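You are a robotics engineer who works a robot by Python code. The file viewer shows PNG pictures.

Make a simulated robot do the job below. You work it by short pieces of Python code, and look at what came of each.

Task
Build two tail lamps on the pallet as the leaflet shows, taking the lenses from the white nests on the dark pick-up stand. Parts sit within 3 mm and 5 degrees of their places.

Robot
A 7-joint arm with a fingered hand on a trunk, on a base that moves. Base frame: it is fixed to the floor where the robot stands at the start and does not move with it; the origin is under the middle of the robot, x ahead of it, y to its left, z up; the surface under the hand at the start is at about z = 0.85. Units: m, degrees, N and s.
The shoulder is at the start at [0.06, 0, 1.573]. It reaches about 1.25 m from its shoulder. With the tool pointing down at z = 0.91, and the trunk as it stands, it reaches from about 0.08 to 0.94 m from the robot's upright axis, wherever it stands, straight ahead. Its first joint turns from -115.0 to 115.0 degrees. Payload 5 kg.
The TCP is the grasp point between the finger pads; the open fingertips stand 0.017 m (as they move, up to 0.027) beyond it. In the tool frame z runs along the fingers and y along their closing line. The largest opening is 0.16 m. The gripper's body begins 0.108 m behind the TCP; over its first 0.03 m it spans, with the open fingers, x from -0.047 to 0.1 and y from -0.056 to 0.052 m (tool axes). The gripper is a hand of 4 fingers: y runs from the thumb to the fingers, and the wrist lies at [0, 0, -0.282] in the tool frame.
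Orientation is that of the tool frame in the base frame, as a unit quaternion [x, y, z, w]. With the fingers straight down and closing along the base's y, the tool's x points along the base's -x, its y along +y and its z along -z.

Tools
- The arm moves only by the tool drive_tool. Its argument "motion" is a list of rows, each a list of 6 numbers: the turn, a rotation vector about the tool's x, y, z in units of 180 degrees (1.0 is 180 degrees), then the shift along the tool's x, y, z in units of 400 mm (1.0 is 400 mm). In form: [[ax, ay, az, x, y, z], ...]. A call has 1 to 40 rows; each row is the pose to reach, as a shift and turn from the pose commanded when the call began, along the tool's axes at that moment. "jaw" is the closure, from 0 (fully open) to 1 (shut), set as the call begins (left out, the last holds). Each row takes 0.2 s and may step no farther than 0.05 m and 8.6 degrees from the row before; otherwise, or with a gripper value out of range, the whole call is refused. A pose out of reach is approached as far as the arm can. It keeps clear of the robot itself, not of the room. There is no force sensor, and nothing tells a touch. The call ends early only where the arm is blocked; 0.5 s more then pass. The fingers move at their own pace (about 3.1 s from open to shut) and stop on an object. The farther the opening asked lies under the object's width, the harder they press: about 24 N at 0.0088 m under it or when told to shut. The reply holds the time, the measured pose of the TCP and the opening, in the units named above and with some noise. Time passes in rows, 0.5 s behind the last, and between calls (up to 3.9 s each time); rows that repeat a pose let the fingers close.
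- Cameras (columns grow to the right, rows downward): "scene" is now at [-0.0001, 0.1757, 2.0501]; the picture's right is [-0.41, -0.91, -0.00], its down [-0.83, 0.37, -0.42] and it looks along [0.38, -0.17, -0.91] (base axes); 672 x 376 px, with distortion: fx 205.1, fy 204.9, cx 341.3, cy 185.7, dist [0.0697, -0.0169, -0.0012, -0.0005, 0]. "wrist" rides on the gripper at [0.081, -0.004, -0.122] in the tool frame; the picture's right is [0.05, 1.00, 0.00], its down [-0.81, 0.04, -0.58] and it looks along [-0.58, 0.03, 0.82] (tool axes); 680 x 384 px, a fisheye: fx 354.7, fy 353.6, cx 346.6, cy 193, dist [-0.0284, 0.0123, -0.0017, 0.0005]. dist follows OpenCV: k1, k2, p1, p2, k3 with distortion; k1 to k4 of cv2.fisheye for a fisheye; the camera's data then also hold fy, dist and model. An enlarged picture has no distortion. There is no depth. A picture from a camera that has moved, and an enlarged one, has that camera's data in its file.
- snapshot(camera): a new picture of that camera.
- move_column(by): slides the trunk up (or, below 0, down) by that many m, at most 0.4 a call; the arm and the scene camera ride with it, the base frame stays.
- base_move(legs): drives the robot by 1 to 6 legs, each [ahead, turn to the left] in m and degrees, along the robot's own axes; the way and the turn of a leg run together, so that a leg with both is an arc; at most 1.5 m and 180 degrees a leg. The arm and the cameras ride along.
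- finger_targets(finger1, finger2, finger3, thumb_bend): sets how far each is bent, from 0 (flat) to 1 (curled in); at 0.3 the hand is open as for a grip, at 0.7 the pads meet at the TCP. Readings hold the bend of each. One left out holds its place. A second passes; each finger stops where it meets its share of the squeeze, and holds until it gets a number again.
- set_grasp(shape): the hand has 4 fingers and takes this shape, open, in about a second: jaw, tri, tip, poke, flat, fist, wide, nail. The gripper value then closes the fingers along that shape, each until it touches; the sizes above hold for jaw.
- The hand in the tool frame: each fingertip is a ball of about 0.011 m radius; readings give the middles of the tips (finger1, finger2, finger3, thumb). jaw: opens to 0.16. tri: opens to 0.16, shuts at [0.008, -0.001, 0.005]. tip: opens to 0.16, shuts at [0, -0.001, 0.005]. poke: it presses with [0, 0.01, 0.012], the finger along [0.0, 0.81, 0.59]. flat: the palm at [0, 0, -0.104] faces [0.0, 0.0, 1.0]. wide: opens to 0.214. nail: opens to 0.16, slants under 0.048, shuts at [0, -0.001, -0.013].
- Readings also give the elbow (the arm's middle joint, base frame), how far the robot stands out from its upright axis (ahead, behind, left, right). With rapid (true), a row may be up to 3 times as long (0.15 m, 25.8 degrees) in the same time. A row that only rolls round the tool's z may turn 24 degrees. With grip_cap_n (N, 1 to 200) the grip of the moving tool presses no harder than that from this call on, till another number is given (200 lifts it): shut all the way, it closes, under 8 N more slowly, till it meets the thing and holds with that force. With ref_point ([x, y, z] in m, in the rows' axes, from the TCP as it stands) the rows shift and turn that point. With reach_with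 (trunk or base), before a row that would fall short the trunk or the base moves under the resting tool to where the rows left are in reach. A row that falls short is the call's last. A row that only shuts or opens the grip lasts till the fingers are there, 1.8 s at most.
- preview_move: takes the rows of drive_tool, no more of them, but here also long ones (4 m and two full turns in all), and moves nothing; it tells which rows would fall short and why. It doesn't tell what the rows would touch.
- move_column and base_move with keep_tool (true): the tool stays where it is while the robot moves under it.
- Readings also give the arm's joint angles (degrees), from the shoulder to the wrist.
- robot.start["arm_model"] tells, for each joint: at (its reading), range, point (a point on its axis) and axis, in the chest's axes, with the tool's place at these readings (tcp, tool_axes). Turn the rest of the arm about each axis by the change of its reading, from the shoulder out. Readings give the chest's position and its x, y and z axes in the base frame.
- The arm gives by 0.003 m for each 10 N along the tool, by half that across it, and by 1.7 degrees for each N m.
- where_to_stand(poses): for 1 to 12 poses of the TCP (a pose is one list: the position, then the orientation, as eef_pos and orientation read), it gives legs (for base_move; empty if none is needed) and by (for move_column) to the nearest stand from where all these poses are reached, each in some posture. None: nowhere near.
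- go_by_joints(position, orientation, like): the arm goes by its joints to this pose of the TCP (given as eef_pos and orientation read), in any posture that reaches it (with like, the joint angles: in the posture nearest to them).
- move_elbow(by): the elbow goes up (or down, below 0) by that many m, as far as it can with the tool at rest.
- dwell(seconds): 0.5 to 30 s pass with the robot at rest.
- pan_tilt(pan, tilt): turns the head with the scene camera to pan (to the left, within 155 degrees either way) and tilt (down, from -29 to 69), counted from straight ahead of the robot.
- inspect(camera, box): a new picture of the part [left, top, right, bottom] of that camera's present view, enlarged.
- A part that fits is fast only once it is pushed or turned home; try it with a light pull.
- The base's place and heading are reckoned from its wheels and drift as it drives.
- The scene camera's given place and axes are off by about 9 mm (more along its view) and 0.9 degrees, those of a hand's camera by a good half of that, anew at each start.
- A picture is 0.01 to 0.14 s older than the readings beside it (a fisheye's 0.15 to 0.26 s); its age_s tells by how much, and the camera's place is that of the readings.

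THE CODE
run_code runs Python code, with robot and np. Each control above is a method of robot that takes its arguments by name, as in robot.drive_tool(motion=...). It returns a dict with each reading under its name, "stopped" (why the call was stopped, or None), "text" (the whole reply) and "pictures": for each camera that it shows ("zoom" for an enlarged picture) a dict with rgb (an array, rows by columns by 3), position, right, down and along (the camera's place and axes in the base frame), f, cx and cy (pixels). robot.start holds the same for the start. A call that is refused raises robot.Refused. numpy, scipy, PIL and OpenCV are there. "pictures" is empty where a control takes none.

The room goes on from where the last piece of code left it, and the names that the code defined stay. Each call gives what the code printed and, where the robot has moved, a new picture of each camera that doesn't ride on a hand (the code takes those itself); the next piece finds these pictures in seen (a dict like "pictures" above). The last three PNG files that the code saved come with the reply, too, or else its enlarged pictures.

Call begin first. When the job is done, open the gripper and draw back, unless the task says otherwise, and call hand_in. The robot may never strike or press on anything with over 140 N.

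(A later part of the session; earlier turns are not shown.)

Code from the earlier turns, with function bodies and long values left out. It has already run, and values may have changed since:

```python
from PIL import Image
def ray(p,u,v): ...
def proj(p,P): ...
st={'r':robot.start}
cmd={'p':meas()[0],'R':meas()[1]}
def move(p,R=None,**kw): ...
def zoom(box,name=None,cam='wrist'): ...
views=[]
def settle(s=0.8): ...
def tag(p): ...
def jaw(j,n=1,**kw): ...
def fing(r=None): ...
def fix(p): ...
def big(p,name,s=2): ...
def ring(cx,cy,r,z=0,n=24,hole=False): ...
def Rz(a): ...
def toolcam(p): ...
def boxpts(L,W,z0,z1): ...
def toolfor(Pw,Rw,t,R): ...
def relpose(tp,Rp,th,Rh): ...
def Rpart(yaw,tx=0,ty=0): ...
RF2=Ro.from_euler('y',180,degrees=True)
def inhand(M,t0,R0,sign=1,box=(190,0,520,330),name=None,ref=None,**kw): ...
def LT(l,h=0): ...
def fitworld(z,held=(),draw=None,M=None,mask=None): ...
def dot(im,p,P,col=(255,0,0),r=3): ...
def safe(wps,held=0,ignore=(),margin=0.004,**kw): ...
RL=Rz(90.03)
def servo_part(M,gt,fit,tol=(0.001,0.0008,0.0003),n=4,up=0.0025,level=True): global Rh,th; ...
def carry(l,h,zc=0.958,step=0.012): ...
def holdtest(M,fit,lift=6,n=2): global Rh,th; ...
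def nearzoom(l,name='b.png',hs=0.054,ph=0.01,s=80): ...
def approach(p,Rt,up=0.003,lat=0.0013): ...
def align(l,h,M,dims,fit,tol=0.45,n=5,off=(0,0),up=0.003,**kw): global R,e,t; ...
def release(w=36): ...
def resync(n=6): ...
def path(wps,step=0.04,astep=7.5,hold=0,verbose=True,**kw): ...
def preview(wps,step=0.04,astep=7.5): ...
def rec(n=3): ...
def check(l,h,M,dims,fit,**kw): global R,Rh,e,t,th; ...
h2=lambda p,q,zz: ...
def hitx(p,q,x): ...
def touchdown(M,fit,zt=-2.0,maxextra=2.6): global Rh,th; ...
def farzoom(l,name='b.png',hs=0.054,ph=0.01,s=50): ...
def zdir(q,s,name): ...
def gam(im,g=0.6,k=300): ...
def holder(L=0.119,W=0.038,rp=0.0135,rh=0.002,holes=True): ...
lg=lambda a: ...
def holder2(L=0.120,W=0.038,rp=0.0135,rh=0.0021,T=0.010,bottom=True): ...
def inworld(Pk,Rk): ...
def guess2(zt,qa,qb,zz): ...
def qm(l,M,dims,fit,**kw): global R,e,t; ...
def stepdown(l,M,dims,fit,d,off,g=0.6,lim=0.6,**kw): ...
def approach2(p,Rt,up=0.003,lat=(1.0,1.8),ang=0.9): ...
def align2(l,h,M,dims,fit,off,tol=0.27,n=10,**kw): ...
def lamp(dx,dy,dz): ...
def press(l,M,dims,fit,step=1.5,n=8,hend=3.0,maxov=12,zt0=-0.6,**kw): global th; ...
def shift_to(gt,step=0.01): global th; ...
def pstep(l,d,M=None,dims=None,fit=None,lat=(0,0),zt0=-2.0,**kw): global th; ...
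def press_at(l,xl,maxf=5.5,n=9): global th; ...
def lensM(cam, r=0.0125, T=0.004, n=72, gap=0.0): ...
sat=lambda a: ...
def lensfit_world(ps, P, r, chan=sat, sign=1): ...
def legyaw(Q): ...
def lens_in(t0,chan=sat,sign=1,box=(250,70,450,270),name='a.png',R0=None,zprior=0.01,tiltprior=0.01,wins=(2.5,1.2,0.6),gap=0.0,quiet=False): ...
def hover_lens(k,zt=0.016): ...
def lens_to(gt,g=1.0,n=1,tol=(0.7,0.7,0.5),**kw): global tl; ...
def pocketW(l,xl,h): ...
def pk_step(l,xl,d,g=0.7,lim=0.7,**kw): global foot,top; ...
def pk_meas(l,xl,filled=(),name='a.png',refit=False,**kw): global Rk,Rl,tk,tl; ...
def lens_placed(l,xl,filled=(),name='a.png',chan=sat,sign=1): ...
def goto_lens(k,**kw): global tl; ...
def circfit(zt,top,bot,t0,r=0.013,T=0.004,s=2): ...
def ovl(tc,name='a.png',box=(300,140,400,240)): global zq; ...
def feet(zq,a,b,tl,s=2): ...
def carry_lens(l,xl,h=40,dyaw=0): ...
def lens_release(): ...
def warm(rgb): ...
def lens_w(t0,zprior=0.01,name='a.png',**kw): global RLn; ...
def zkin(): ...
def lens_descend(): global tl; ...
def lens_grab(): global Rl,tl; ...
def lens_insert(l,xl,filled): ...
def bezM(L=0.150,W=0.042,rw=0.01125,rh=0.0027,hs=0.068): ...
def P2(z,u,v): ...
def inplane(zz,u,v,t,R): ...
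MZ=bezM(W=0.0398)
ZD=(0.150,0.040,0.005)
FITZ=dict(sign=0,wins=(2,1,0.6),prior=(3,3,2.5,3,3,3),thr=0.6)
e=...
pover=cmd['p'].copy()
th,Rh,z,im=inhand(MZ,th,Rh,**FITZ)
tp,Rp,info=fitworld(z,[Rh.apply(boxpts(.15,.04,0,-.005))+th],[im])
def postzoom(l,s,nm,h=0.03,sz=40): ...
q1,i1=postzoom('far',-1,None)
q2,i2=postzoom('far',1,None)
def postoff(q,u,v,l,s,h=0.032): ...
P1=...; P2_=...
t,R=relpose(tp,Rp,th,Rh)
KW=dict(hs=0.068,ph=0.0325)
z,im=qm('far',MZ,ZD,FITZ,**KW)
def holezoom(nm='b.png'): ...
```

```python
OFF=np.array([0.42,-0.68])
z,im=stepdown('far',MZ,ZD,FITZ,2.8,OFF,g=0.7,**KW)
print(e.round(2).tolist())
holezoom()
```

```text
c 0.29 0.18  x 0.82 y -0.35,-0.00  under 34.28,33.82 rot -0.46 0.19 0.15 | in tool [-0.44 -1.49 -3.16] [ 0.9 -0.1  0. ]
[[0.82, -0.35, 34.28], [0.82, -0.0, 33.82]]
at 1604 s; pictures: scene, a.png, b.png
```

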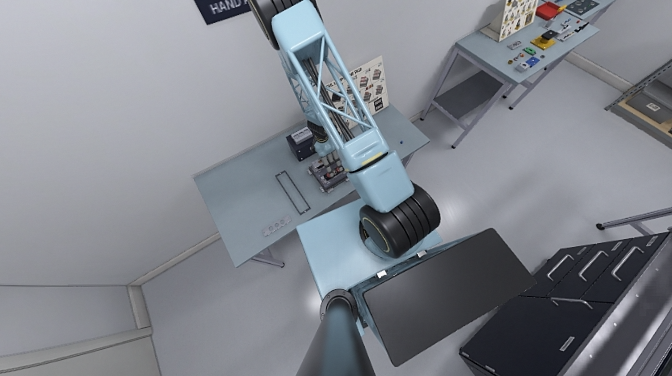

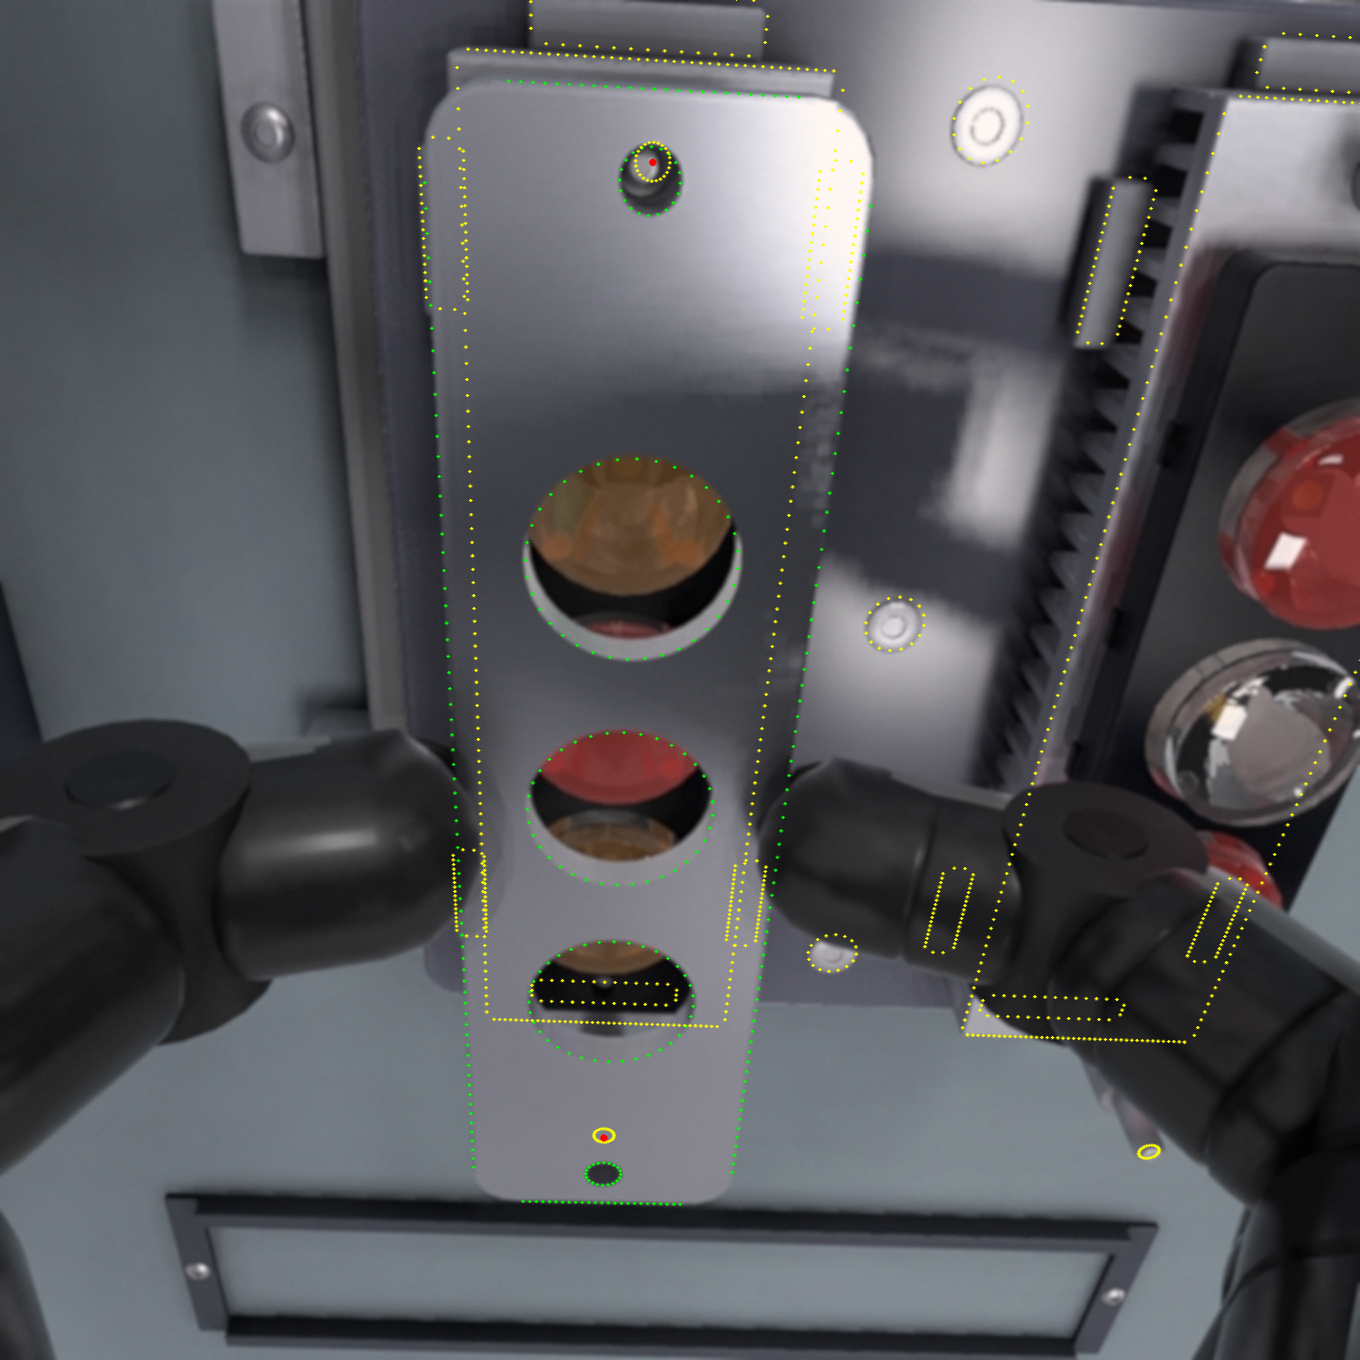

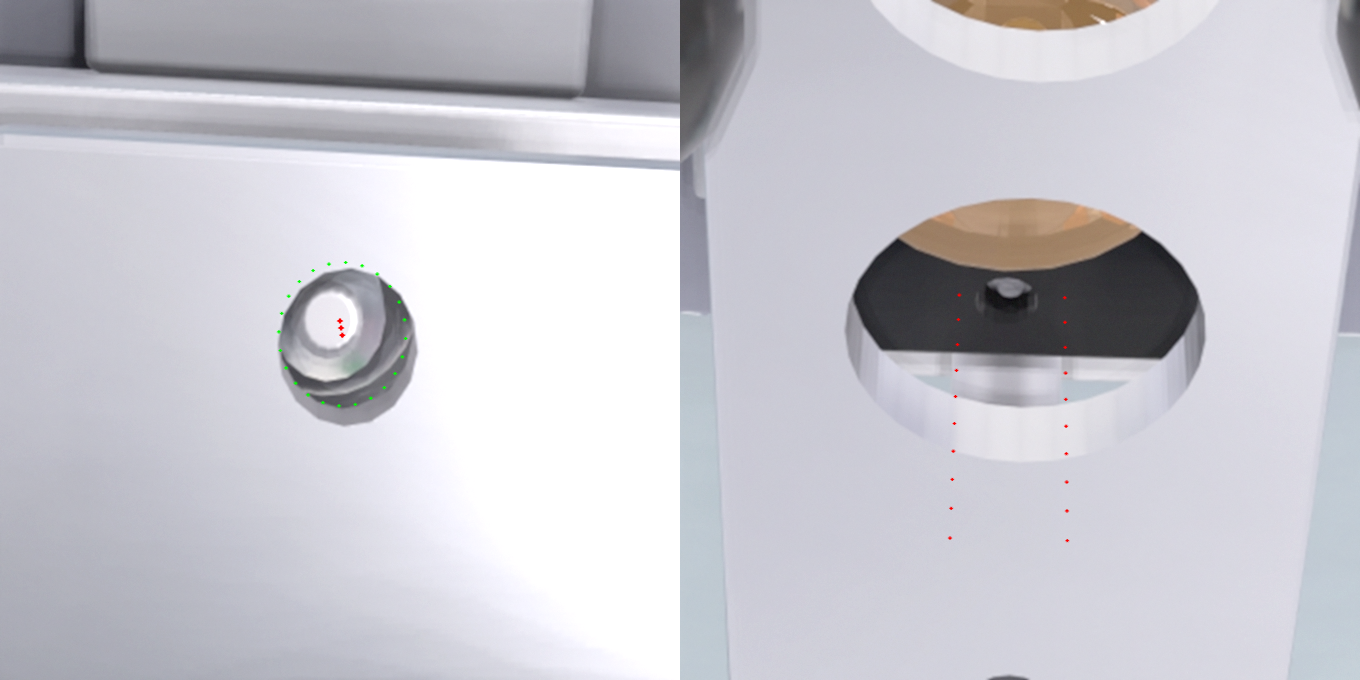

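```python
def bez_down(l,hend,d=1.5,g=0.4,n=12):
    global z,im
    Rh0=Rh; th0=th.copy()
    for i in range(n):
        if e[:,2].mean()<hend: break
        z,im=stepdown(l,MZ,ZD,FITZ,d,OFF,g=g if e[:,2].mean()>31 else 0.15,**KW)
        rv=np.degrees((Rh*Rh0.inv()).as_rotvec())
        if abs(rv[1])>0.7 or abs(rv[0])>1.6 or abs(th[2]-th0[2])>0.0007: print('contact',rv.round(2)); fing(); break
bez_down('far',27.5); holezoom()
```

```text
c -0.16 -0.20  x 0.37 y -1.26,-0.78  under 33.11,32.77 rot -0.60 0.14 0.20 | in tool [-0.44 -1.47 -3.07] [ 0.9 -0.1  0. ]
c 0.02 0.14  x 0.16 y -0.94,-0.56  under 31.69,30.99 rot -0.67 0.30 0.16 | in tool [-0.53 -1.49 -3.06] [ 1. -0.  0.]
c 0.10 0.03  x 0.18 y -1.05,-0.67  under 30.27,29.45 rot -0.41 0.35 0.16 | in tool [-0.51 -1.47 -3.14] [0.9 0.1 0. ]
c 0.04 0.03  x 0.76 y -0.56,-0.28  under 28.54,28.06 rot -0.45 0.20 0.12 | in tool [-0.42 -1.47 -3.03] [ 0.9 -0.   0. ]
c -0.05 -0.04  x 0.54 y -1.03,-0.76  under 26.97,26.31 rot -1.50 0.28 0.12 | in tool [-0.57 -1.38 -3.18] [2.  0.  0.1]
at 1609 s; pictures: scene, a.png, b.png
```

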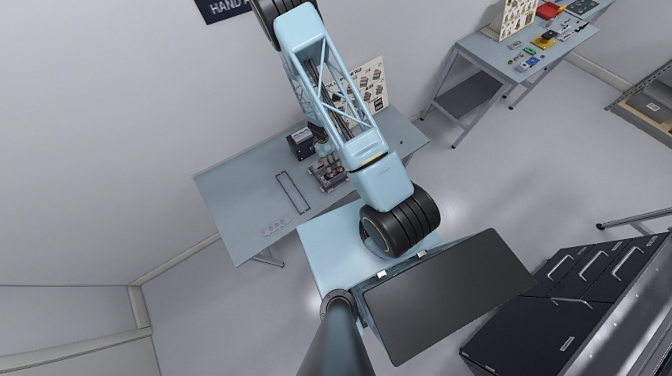

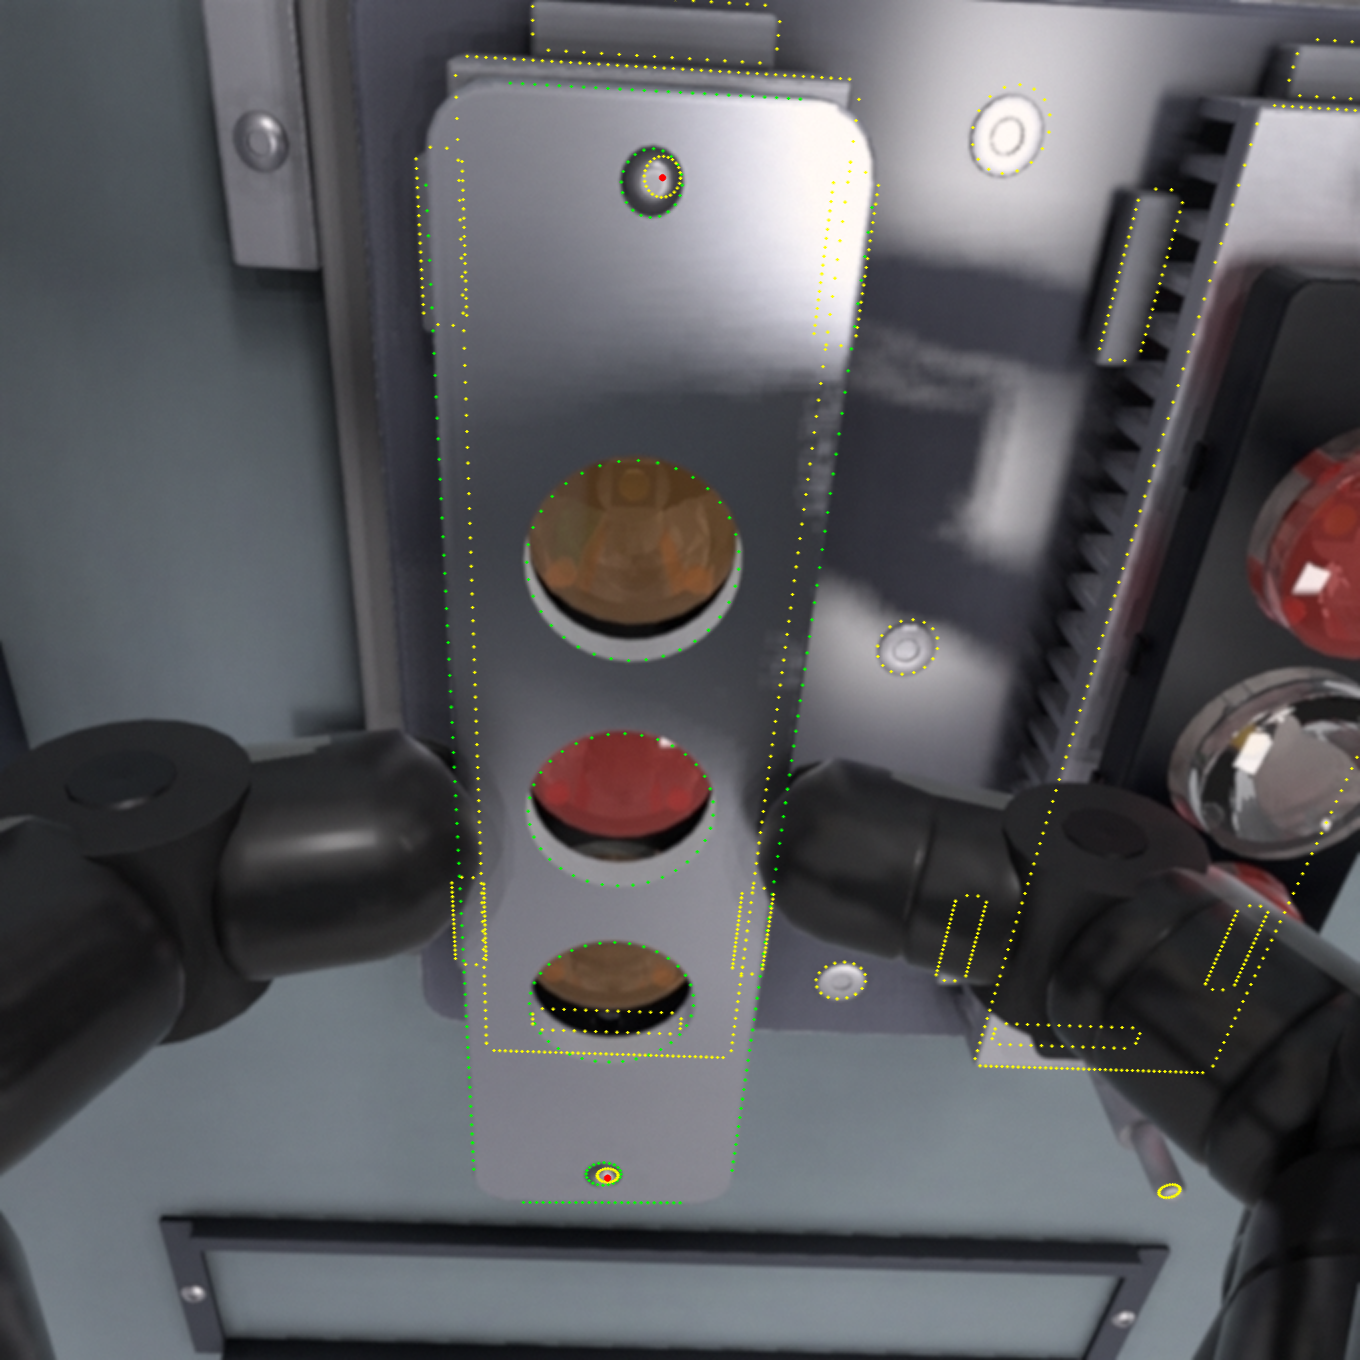

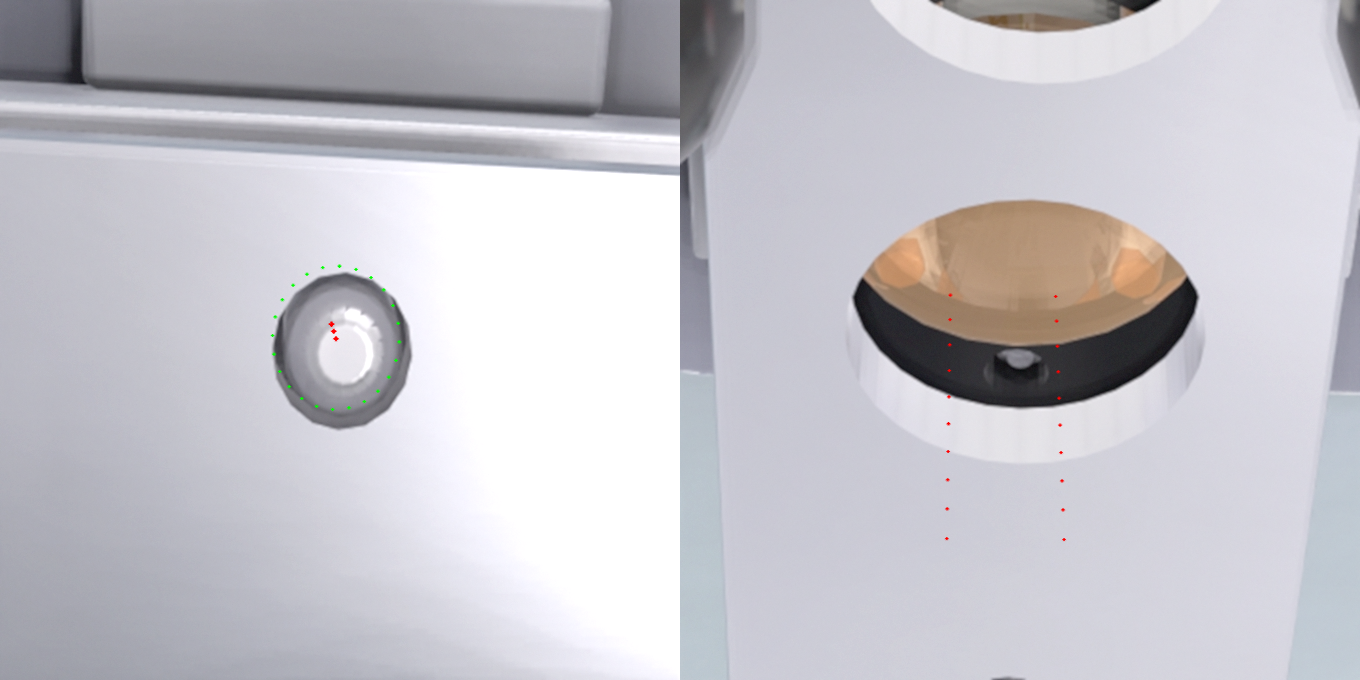

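```python
jaw(1,2,grip_cap_n=1.5); settle(1); fing()
z,im=qm('far',MZ,ZD,FITZ,**KW)
OFF=np.array([0.42,-0.45])
bez_down('far',20.6,d=1.6); fing()
big(dict(rgb=gam(zoom((480,80,680,280))['rgb'],0.6,330)),'b.png',1)
```

```text
1611.2 nail w 0.0304 bend [0.07, 0.68, 0.08, 0.51] tips [[29.6, 117.2, -7.4], [0.0, 24.5, -11.3], [-30.4, 115.5, -7.1], [0.0, -29.7, -14.1]]
  x 0.61 y -1.26,-0.85  under 27.54,26.74 rot -1.95 0.33 0.18 | in tool [-0.56 -1.41 -3.36] [ 2.4 -0.   0.1]
c -0.03 0.09  x 0.64 y -1.12,-0.95  under 26.10,25.49 rot -2.64 0.26 0.08 | in tool [-0.54 -1.37 -3.43] [3.  0.  0.1]
c -0.03 0.09  x 0.26 y -0.70,-0.46  under 24.21,23.54 rot -2.82 0.28 0.11 | in tool [-0.69 -1.35 -3.31] [3.2 0.  0. ]
c 0.02 0.02  x 0.37 y -0.80,-0.77  under 22.61,21.32 rot -1.08 0.54 0.02 | in tool [-0.68 -1.44 -3.19] [1.5 0.3 0. ]
c 0.01 0.05  x 0.59 y -1.02,-0.99  under 20.17,20.15 rot -1.35 0.01 0.01 | in tool [-0.71 -1.49 -2.98] [ 1.7 -0.3  0. ]
1615.2 nail w 0.0307 bend [0.07, 0.68, 0.08, 0.51] tips [[29.6, 117.2, -7.4], [0.0, 24.5, -11.3], [-30.4, 115.5, -7.1], [0.0, -29.7, -14.1]]
at 1615 s; pictures: scene, a.png, b.png
```

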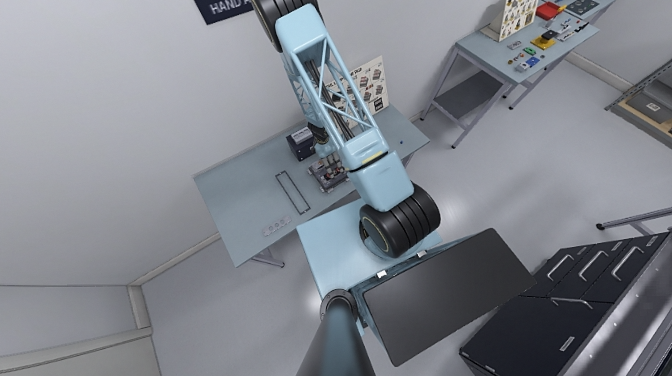

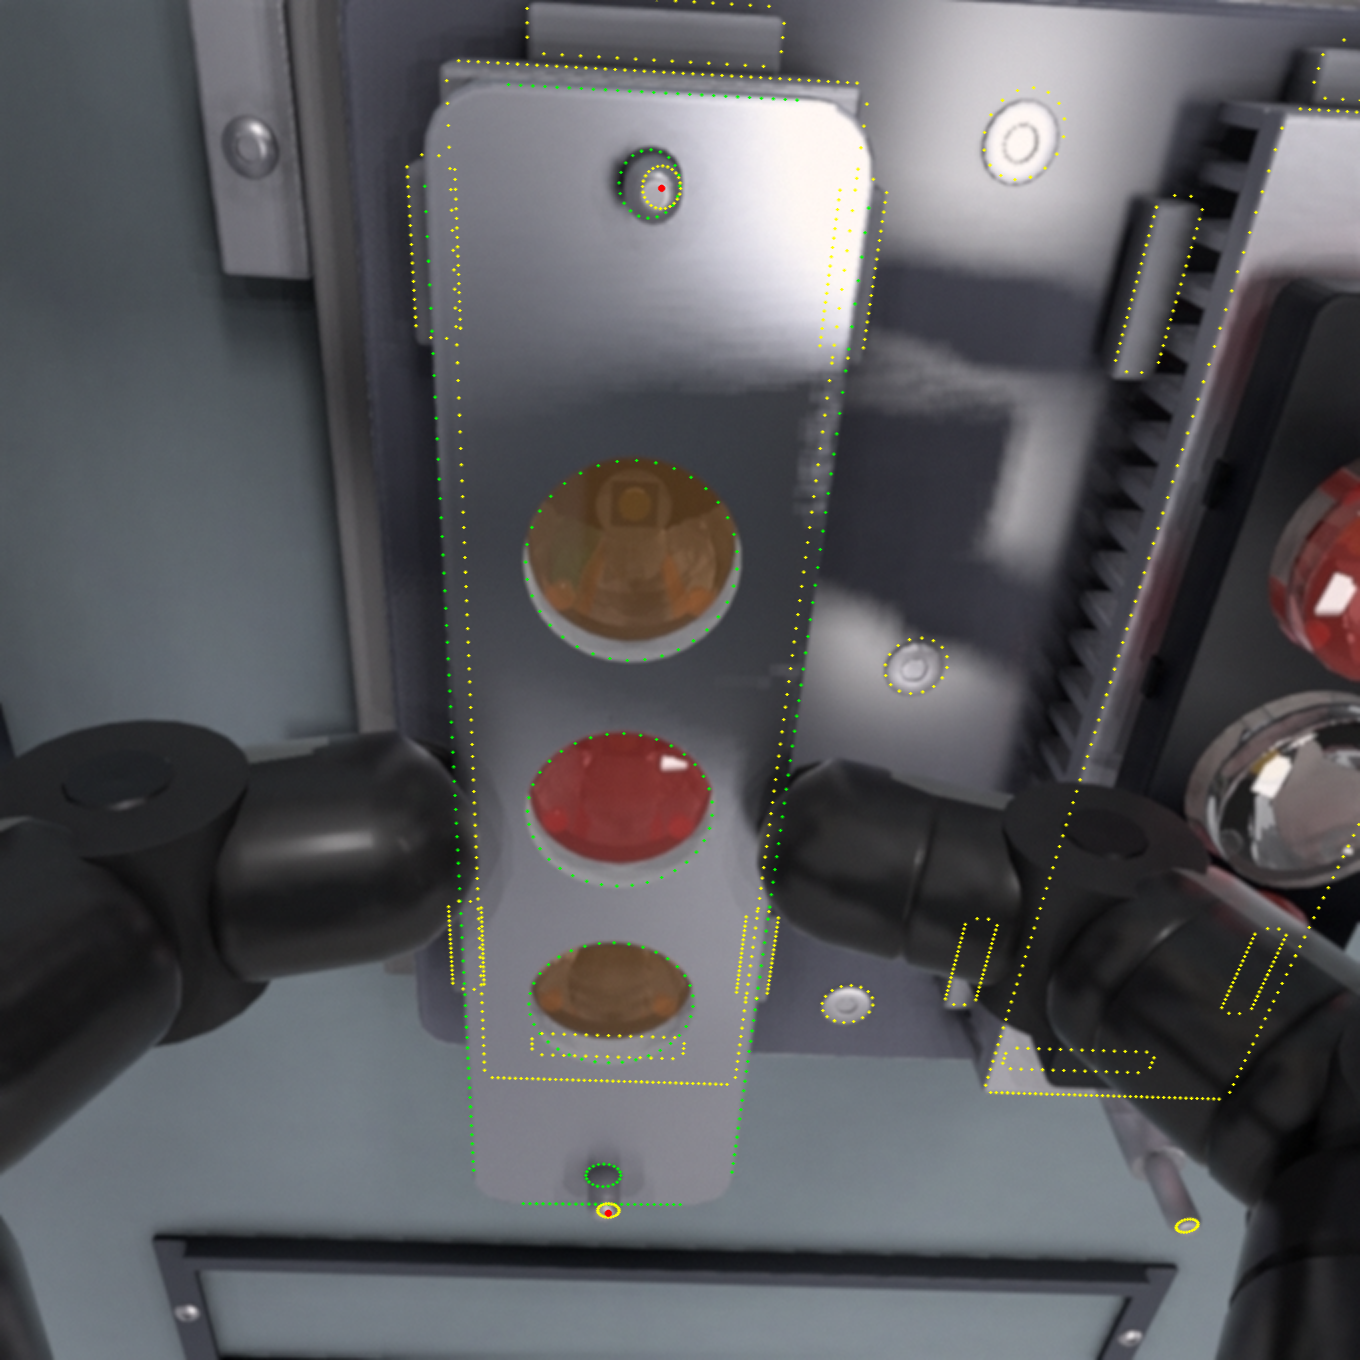

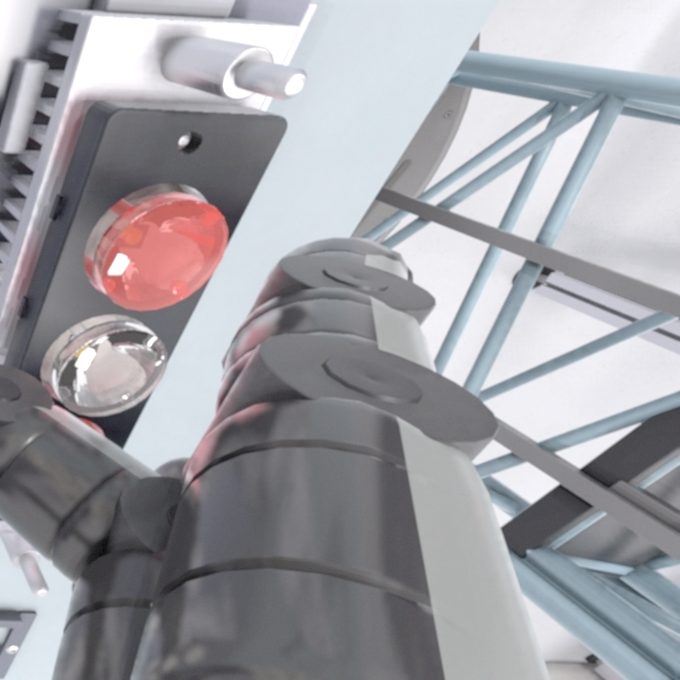

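```python
z,im=stepdown('far',MZ,ZD,FITZ,1.3,OFF,g=0,**KW)
jaw(1-46/160,2,grip_cap_n=1.5); settle(0.6); fing()
move(cmd['p']+[0,0,0.006],step=0.003,verbose=False); move(cmd['p']+[0,0,0.016],step=0.008,verbose=False); settle(0.6)
z,im=check('far',25,MZ,ZD,dict(FITZ,wins=(3.5,2,1,0.6)),**KW)
```

```text
c -0.00 0.00  x 0.32 y -0.84,-0.62  under 20.52,20.18 rot -1.44 0.14 0.09 | in tool [-1.01 -1.66 -3.74] [ 1.8 -0.1 -0. ]
1618.5 nail w 0.0472 bend [0.03, 0.63, 0.01, 0.45] tips [[30.2, 121.6, -13.7], [0.4, 33.1, -12.2], [-30.6, 124.9, -14.3], [0.2, -36.3, -13.8]]
in tool mm [-0.77 -2.16 16.9 ] rot [ 0.72 -0.17  0.04] {'n': 288, 'inl': 191, 'med': 0.107, 'bias': np.float64(-0.0)}
 lamp frame: centre [-0.05 -0.87 25.17] rot [-0.22  0.03  0.01] holes (underside) vs pins [[-0.05, -0.9, 20.21], [-0.05, -0.88, 20.13]] {'n': 240, 'inl': 175, 'med': 0.075, 'bias': np.float64(-0.0)}
at 1621 s; pictures: scene, a.png
```

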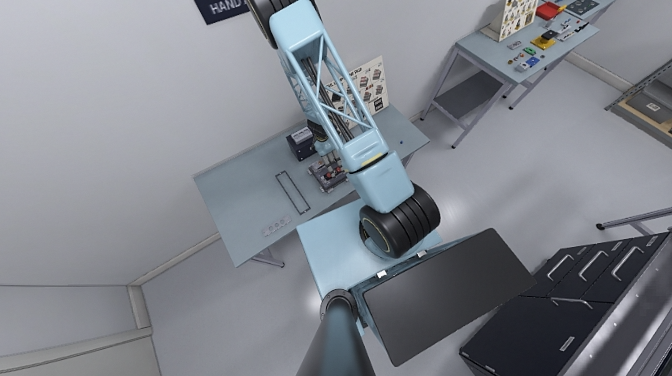

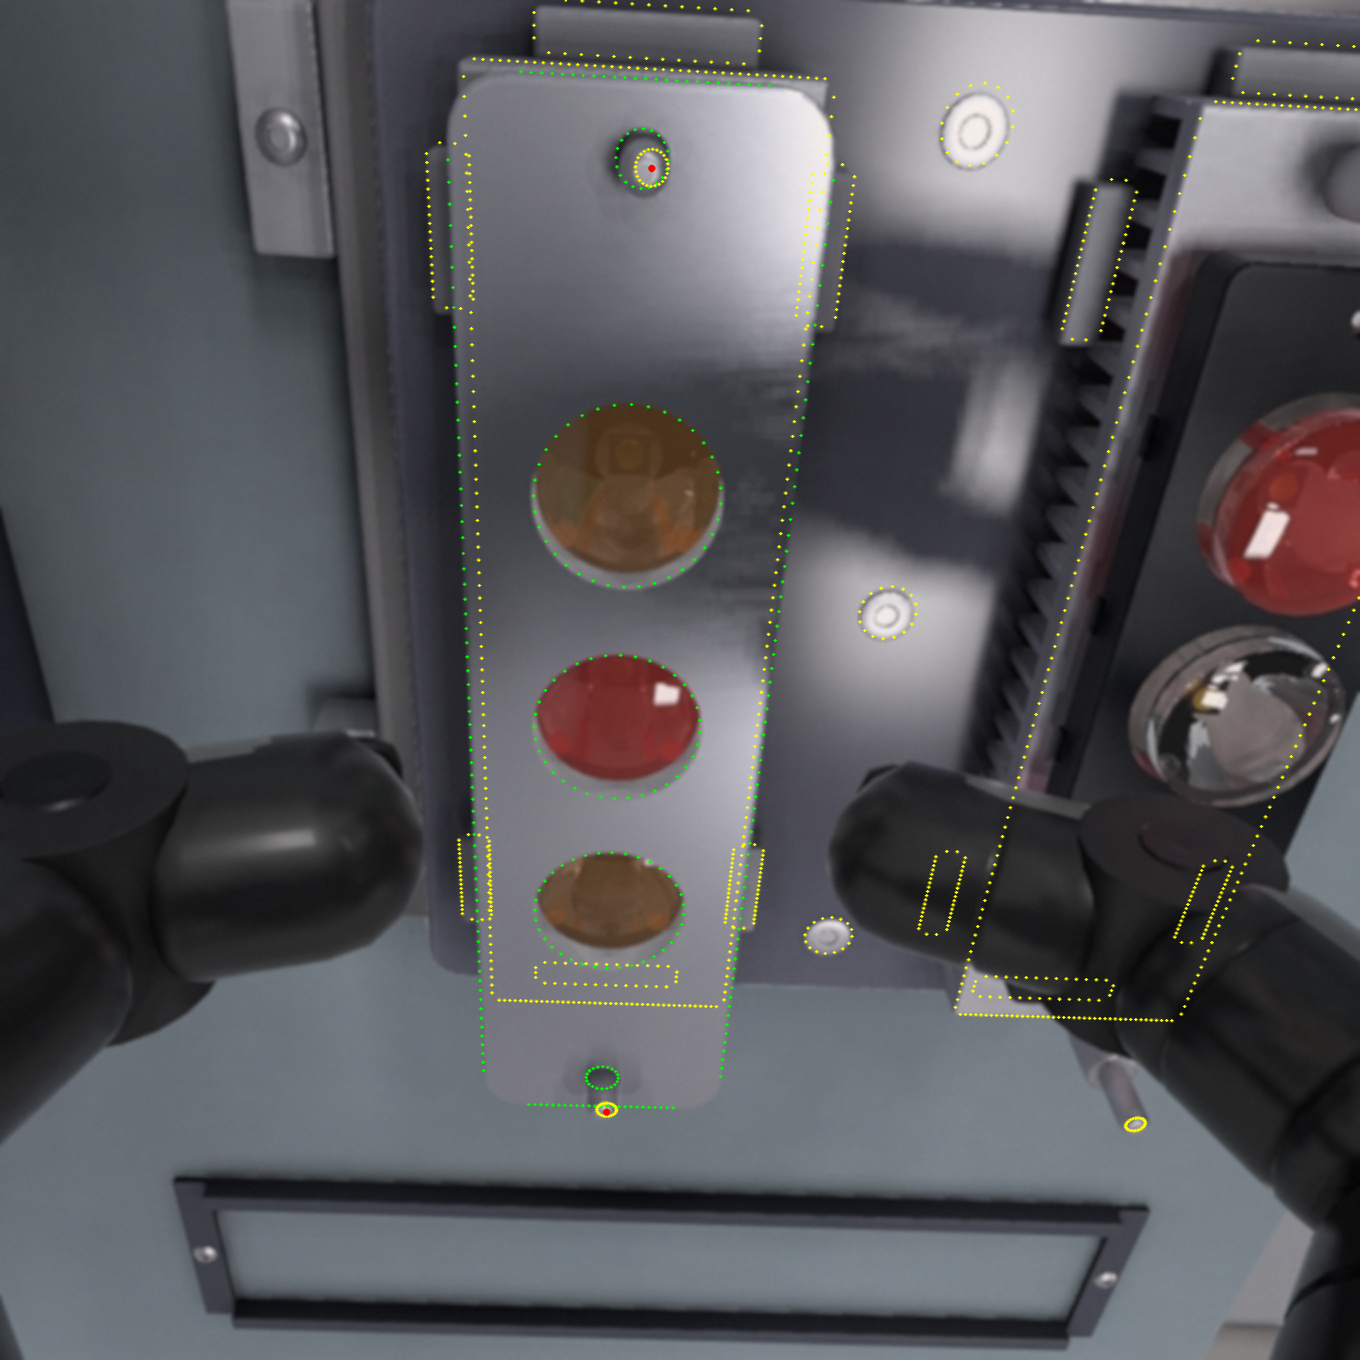

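```python
Pb=np.array([0.372,0.3654,0.8556]); Rb=Rpart(99.3)
p,Rt=toolfor(Pb,Rb,np.array([0,-0.0016,0.02]),RF2)
move([cmd['p'][0],cmd['p'][1],1.0],verbose=False)
print(preview([([p[0],p[1],1.0],Rt),(p,Rt)]))
safe([([p[0],p[1],1.0],Rt)],jaw=1-49/160,grip_cap_n=5); safe([(p,Rt)],step=0.02); settle(0.8); fing(); print(st['r']['joint angles'])
th,Rh=inworld(Pb,Rb)
th,Rh,z,im=inhand(MZ,th,Rh,name='a.png',**dict(FITZ,wins=(4,2,1,0.6),sign=1))
```

```text
every row is in reach
fingertips at the last pose, as now bent (base frame): [[0.255, 0.318, 0.887], [0.338, 0.362, 0.887], [0.242, 0.377, 0.89], [0.406, 0.373, 0.889]]
1626.8 nail w 0.0493 bend [0.03, 0.61, 0.01, 0.45] tips [[30.5, 121.9, -11.9], [0.2, 35.2, -11.3], [-30.6, 124.9, -14.3], [0.2, -37.3, -13.8]]
[-36.8, 66.6, 13.4, 119.0, -112.0, 13.2, -34.5]
in tool mm [ 1.54 -0.9  19.45] rot [-0.16  0.17 -0.07] {'n': 322, 'inl': 291, 'med': 0.076, 'bias': np.float64(-0.0)}
at 1627 s; pictures: scene, a.png
```

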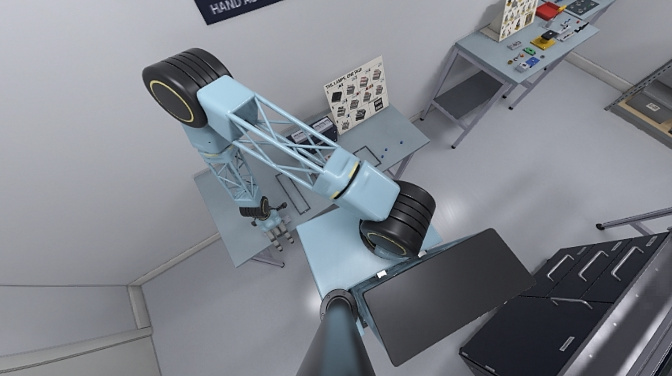

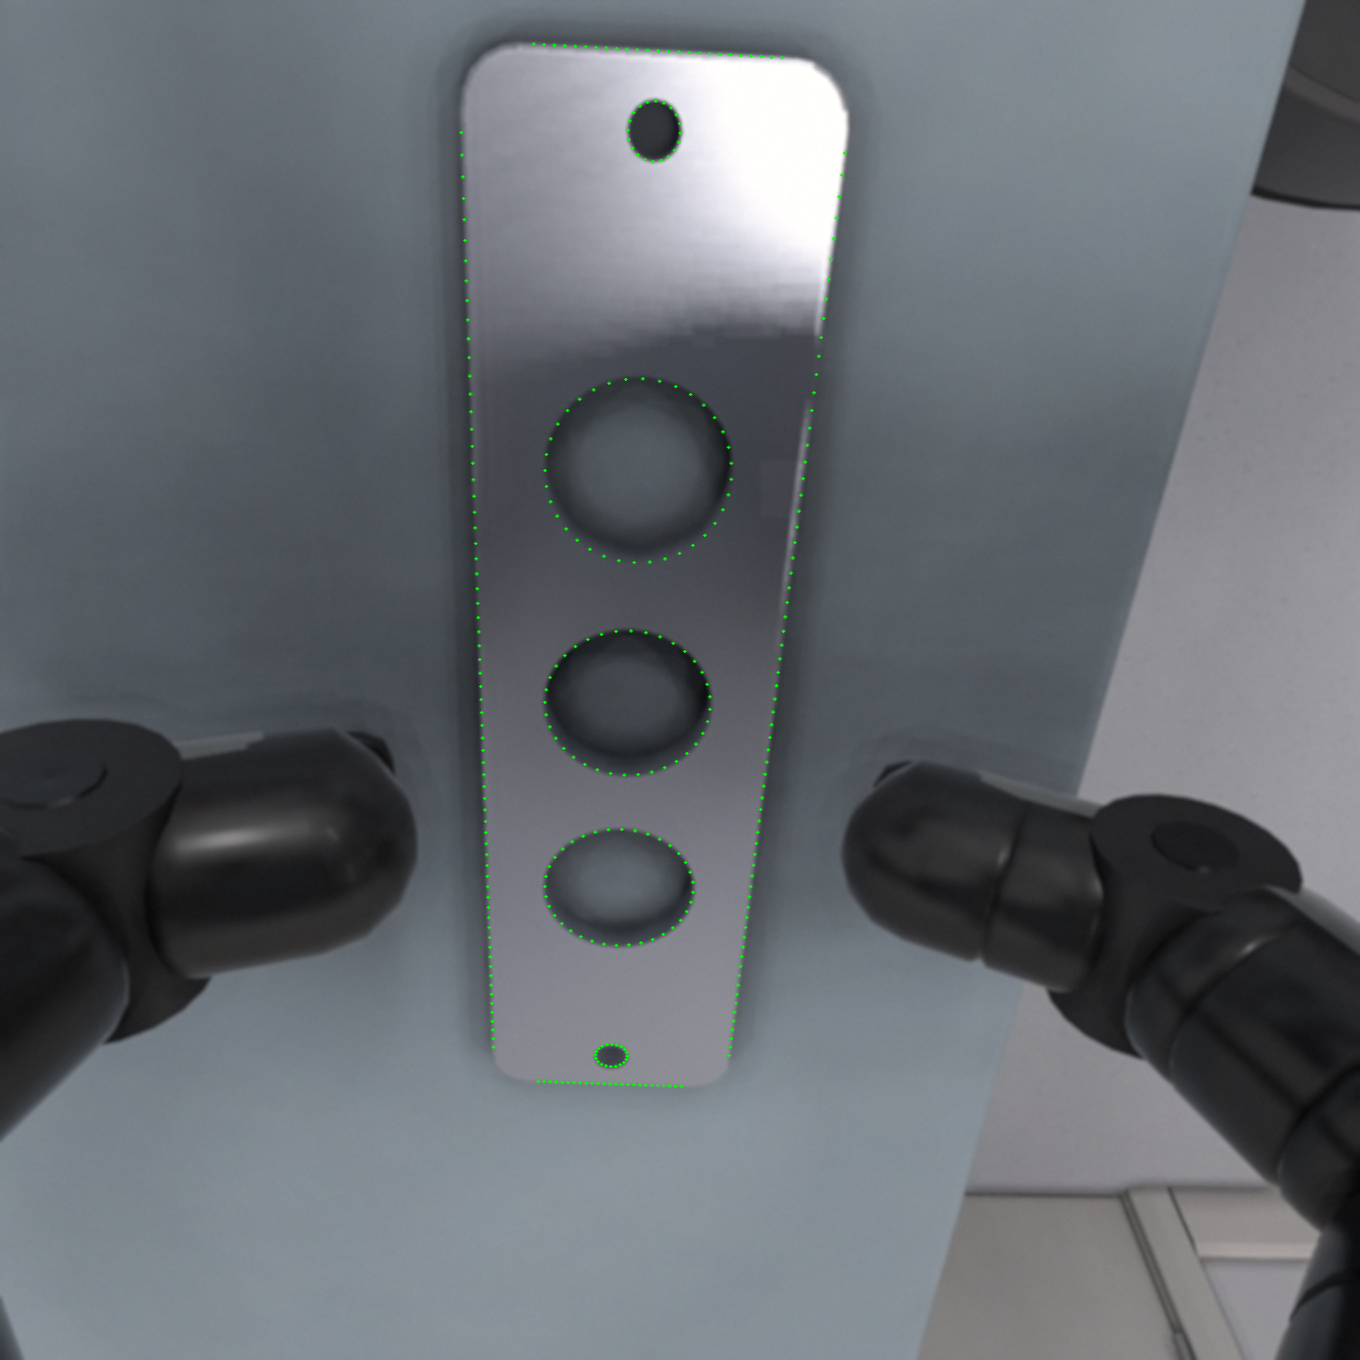

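```python
F1=dict(FITZ,sign=1)
z,im=servo_part(MZ,np.array([0,-0.0015,0.003]),F1,n=1)
z,im=servo_part(MZ,np.array([0,-0.0015,-0.0036]),F1,n=3,tol=(0.001,0.0009,0.0004))
fing(); print(cmd['p'])
if abs(th[2]+0.0036)<0.00055:
    jaw(1,3,grip_cap_n=3); settle(1.5); fing()
    th,Rh,z,im=inhand(MZ,th,Rh,**F1)
    move(cmd['p']+[0,0,0.005],step=0.0015,verbose=False); settle(1.5); fing()
    th,Rh,z,im=inhand(MZ,th,Rh,name='a.png',**dict(F1,wins=(3.5,2,1,0.6)))
```

```text
in tool mm [ 0.67 -2.24  4.36] rot [-0.08  0.08 -0.06] {'n': 318, 'inl': 291, 'med': 0.069, 'bias': np.float64(-0.0)}
in tool mm [-0.54 -0.81 -3.81] rot [ 0.22 -0.02 -0.05] {'n': 311, 'inl': 283, 'med': 0.076, 'bias': np.float64(-0.0)}
1630.1 nail w 0.0493 bend [0.03, 0.61, 0.01, 0.45] tips [[30.5, 121.9, -11.9], [0.2, 35.2, -11.3], [-30.6, 124.9, -14.3], [0.2, -37.3, -13.8]]
[0.3709 0.363  0.8512]
1633.5 nail w 0.0311 bend [0.14, 0.68, 0.14, 0.51] tips [[29.9, 111.0, -3.9], [0.1, 25.2, -12.0], [-29.4, 109.8, -4.2], [0.0, -30.1, -13.8]]
in tool mm [-0.6  -1.44 -3.46] rot [ 0.39  0.01 -0.  ] {'n': 298, 'inl': 267, 'med': 0.069, 'bias': np.float64(-0.0)}
1636.1 nail w 0.0305 bend [0.14, 0.68, 0.14, 0.51] tips [[29.9, 111.0, -3.9], [0.1, 25.2, -12.0], [-29.4, 109.8, -4.2], [0.0, -30.1, -13.8]]
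in tool mm [-0.58 -1.11 -3.38] rot [1.02 0.08 0.  ] {'n': 300, 'inl': 262, 'med': 0.076, 'bias': np.float64(-0.0)}
at 1636 s; pictures: scene, a.png
```

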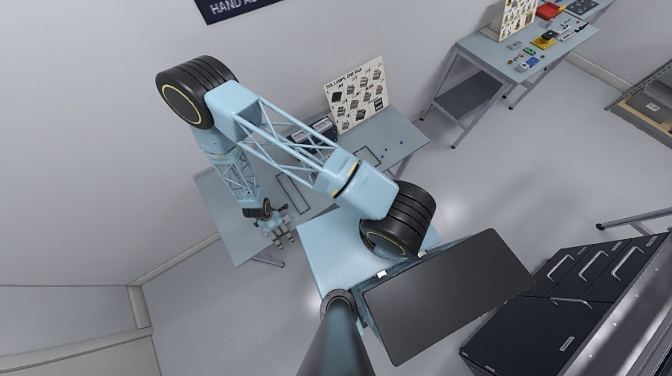

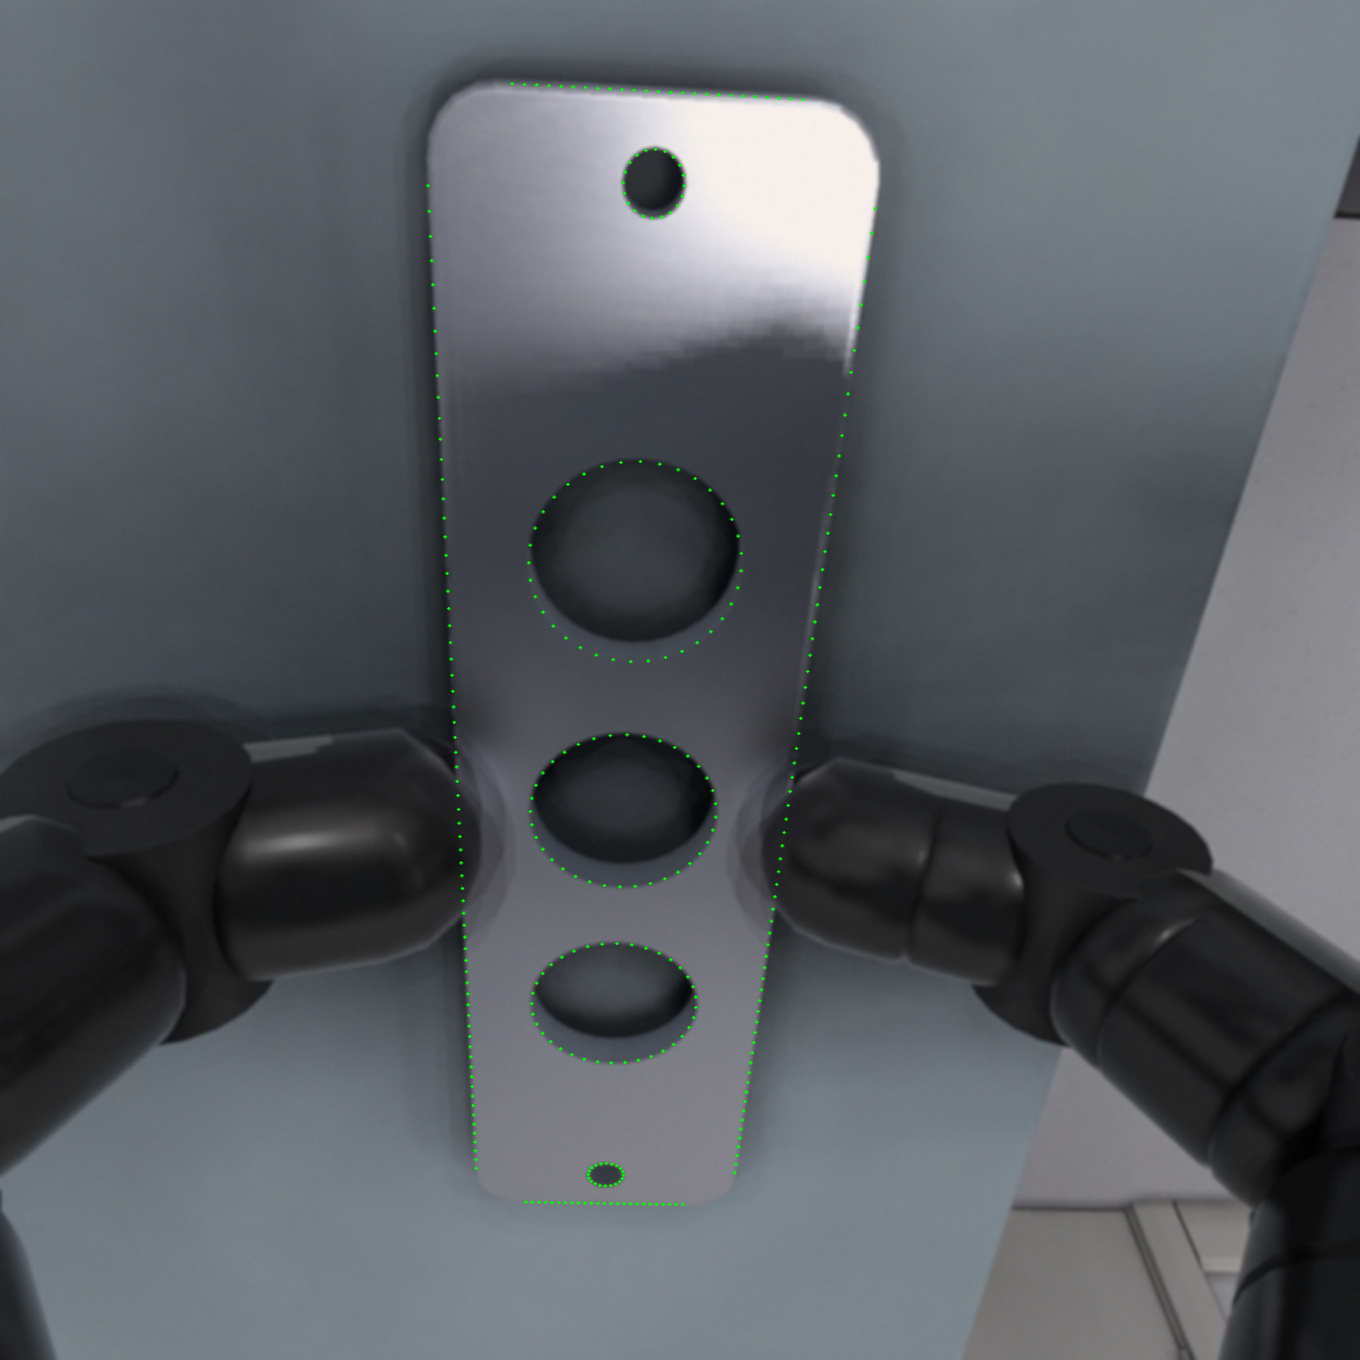

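```python
move(cmd['p']+[0.01,0,0.012],step=0.003,verbose=False); settle(2); fing()
th,Rh,z,im=inhand(MZ,th,Rh,**F1)
if abs(th[2]+0.0033)<0.0007 and np.degrees((Rh*RF2.inv()).magnitude())<2:
    p,Rt=carry('near',42,zc=0.968)
    move(p+lamp(-36.5,0,5),Rt,step=0.008,verbose=False); approach2(p+lamp(-36.5,0,0.5),Rt); fing()
    th,Rh,z,im=inhand(MZ,th,Rh,**FITZ)
    tp,Rp,info=fitworld(z,[Rh.apply(boxpts(.15,.04,0,-.005))+th],[im]); print(info); Image.fromarray(im).save('a.png')
    q1,i1=postzoom('near',-1,None); q2,i2=postzoom('near',1,None)
    Image.fromarray(np.hstack([i1,i2])).save('b.png')
```

```text
1639.7 nail w 0.0305 bend [0.14, 0.68, 0.14, 0.51] tips [[29.9, 111.0, -3.9], [0.1, 25.2, -12.0], [-29.4, 109.8, -4.2], [0.0, -30.1, -13.8]]
in tool mm [-0.64 -1.1  -3.23] rot [ 1.09 -0.05 -0.01] {'n': 282, 'inl': 238, 'med': 0.087, 'bias': np.float64(-0.0)}
1642.2 nail w 0.0305 bend [0.14, 0.68, 0.14, 0.52] tips [[29.9, 111.0, -3.9], [0.1, 25.2, -12.0], [-29.4, 109.8, -4.2], [0.0, -30.1, -13.8]]
1649.4 nail w 0.0305 bend [0.14, 0.68, 0.14, 0.52] tips [[29.9, 111.0, -3.9], [0.1, 25.2, -12.0], [-29.4, 109.8, -4.2], [0.0, -30.1, -13.8]]
1652.6 nail w 0.0305 bend [0.14, 0.68, 0.14, 0.52] tips [[29.9, 111.0, -3.9], [0.1, 25.2, -12.0], [-29.4, 109.8, -4.2], [0.0, -30.1, -13.8]]
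in tool mm [-0.57 -1.1  -3.12] rot [1.51 0.11 0.04] {'n': 292, 'inl': 214, 'med': 0.114, 'bias': np.float64(-0.0)}
{'n': 195, 'inl': 105, 'med': 0.181, 'bias': np.float64(0.0)}
at 1653 s; pictures: scene, a.png, b.png
```

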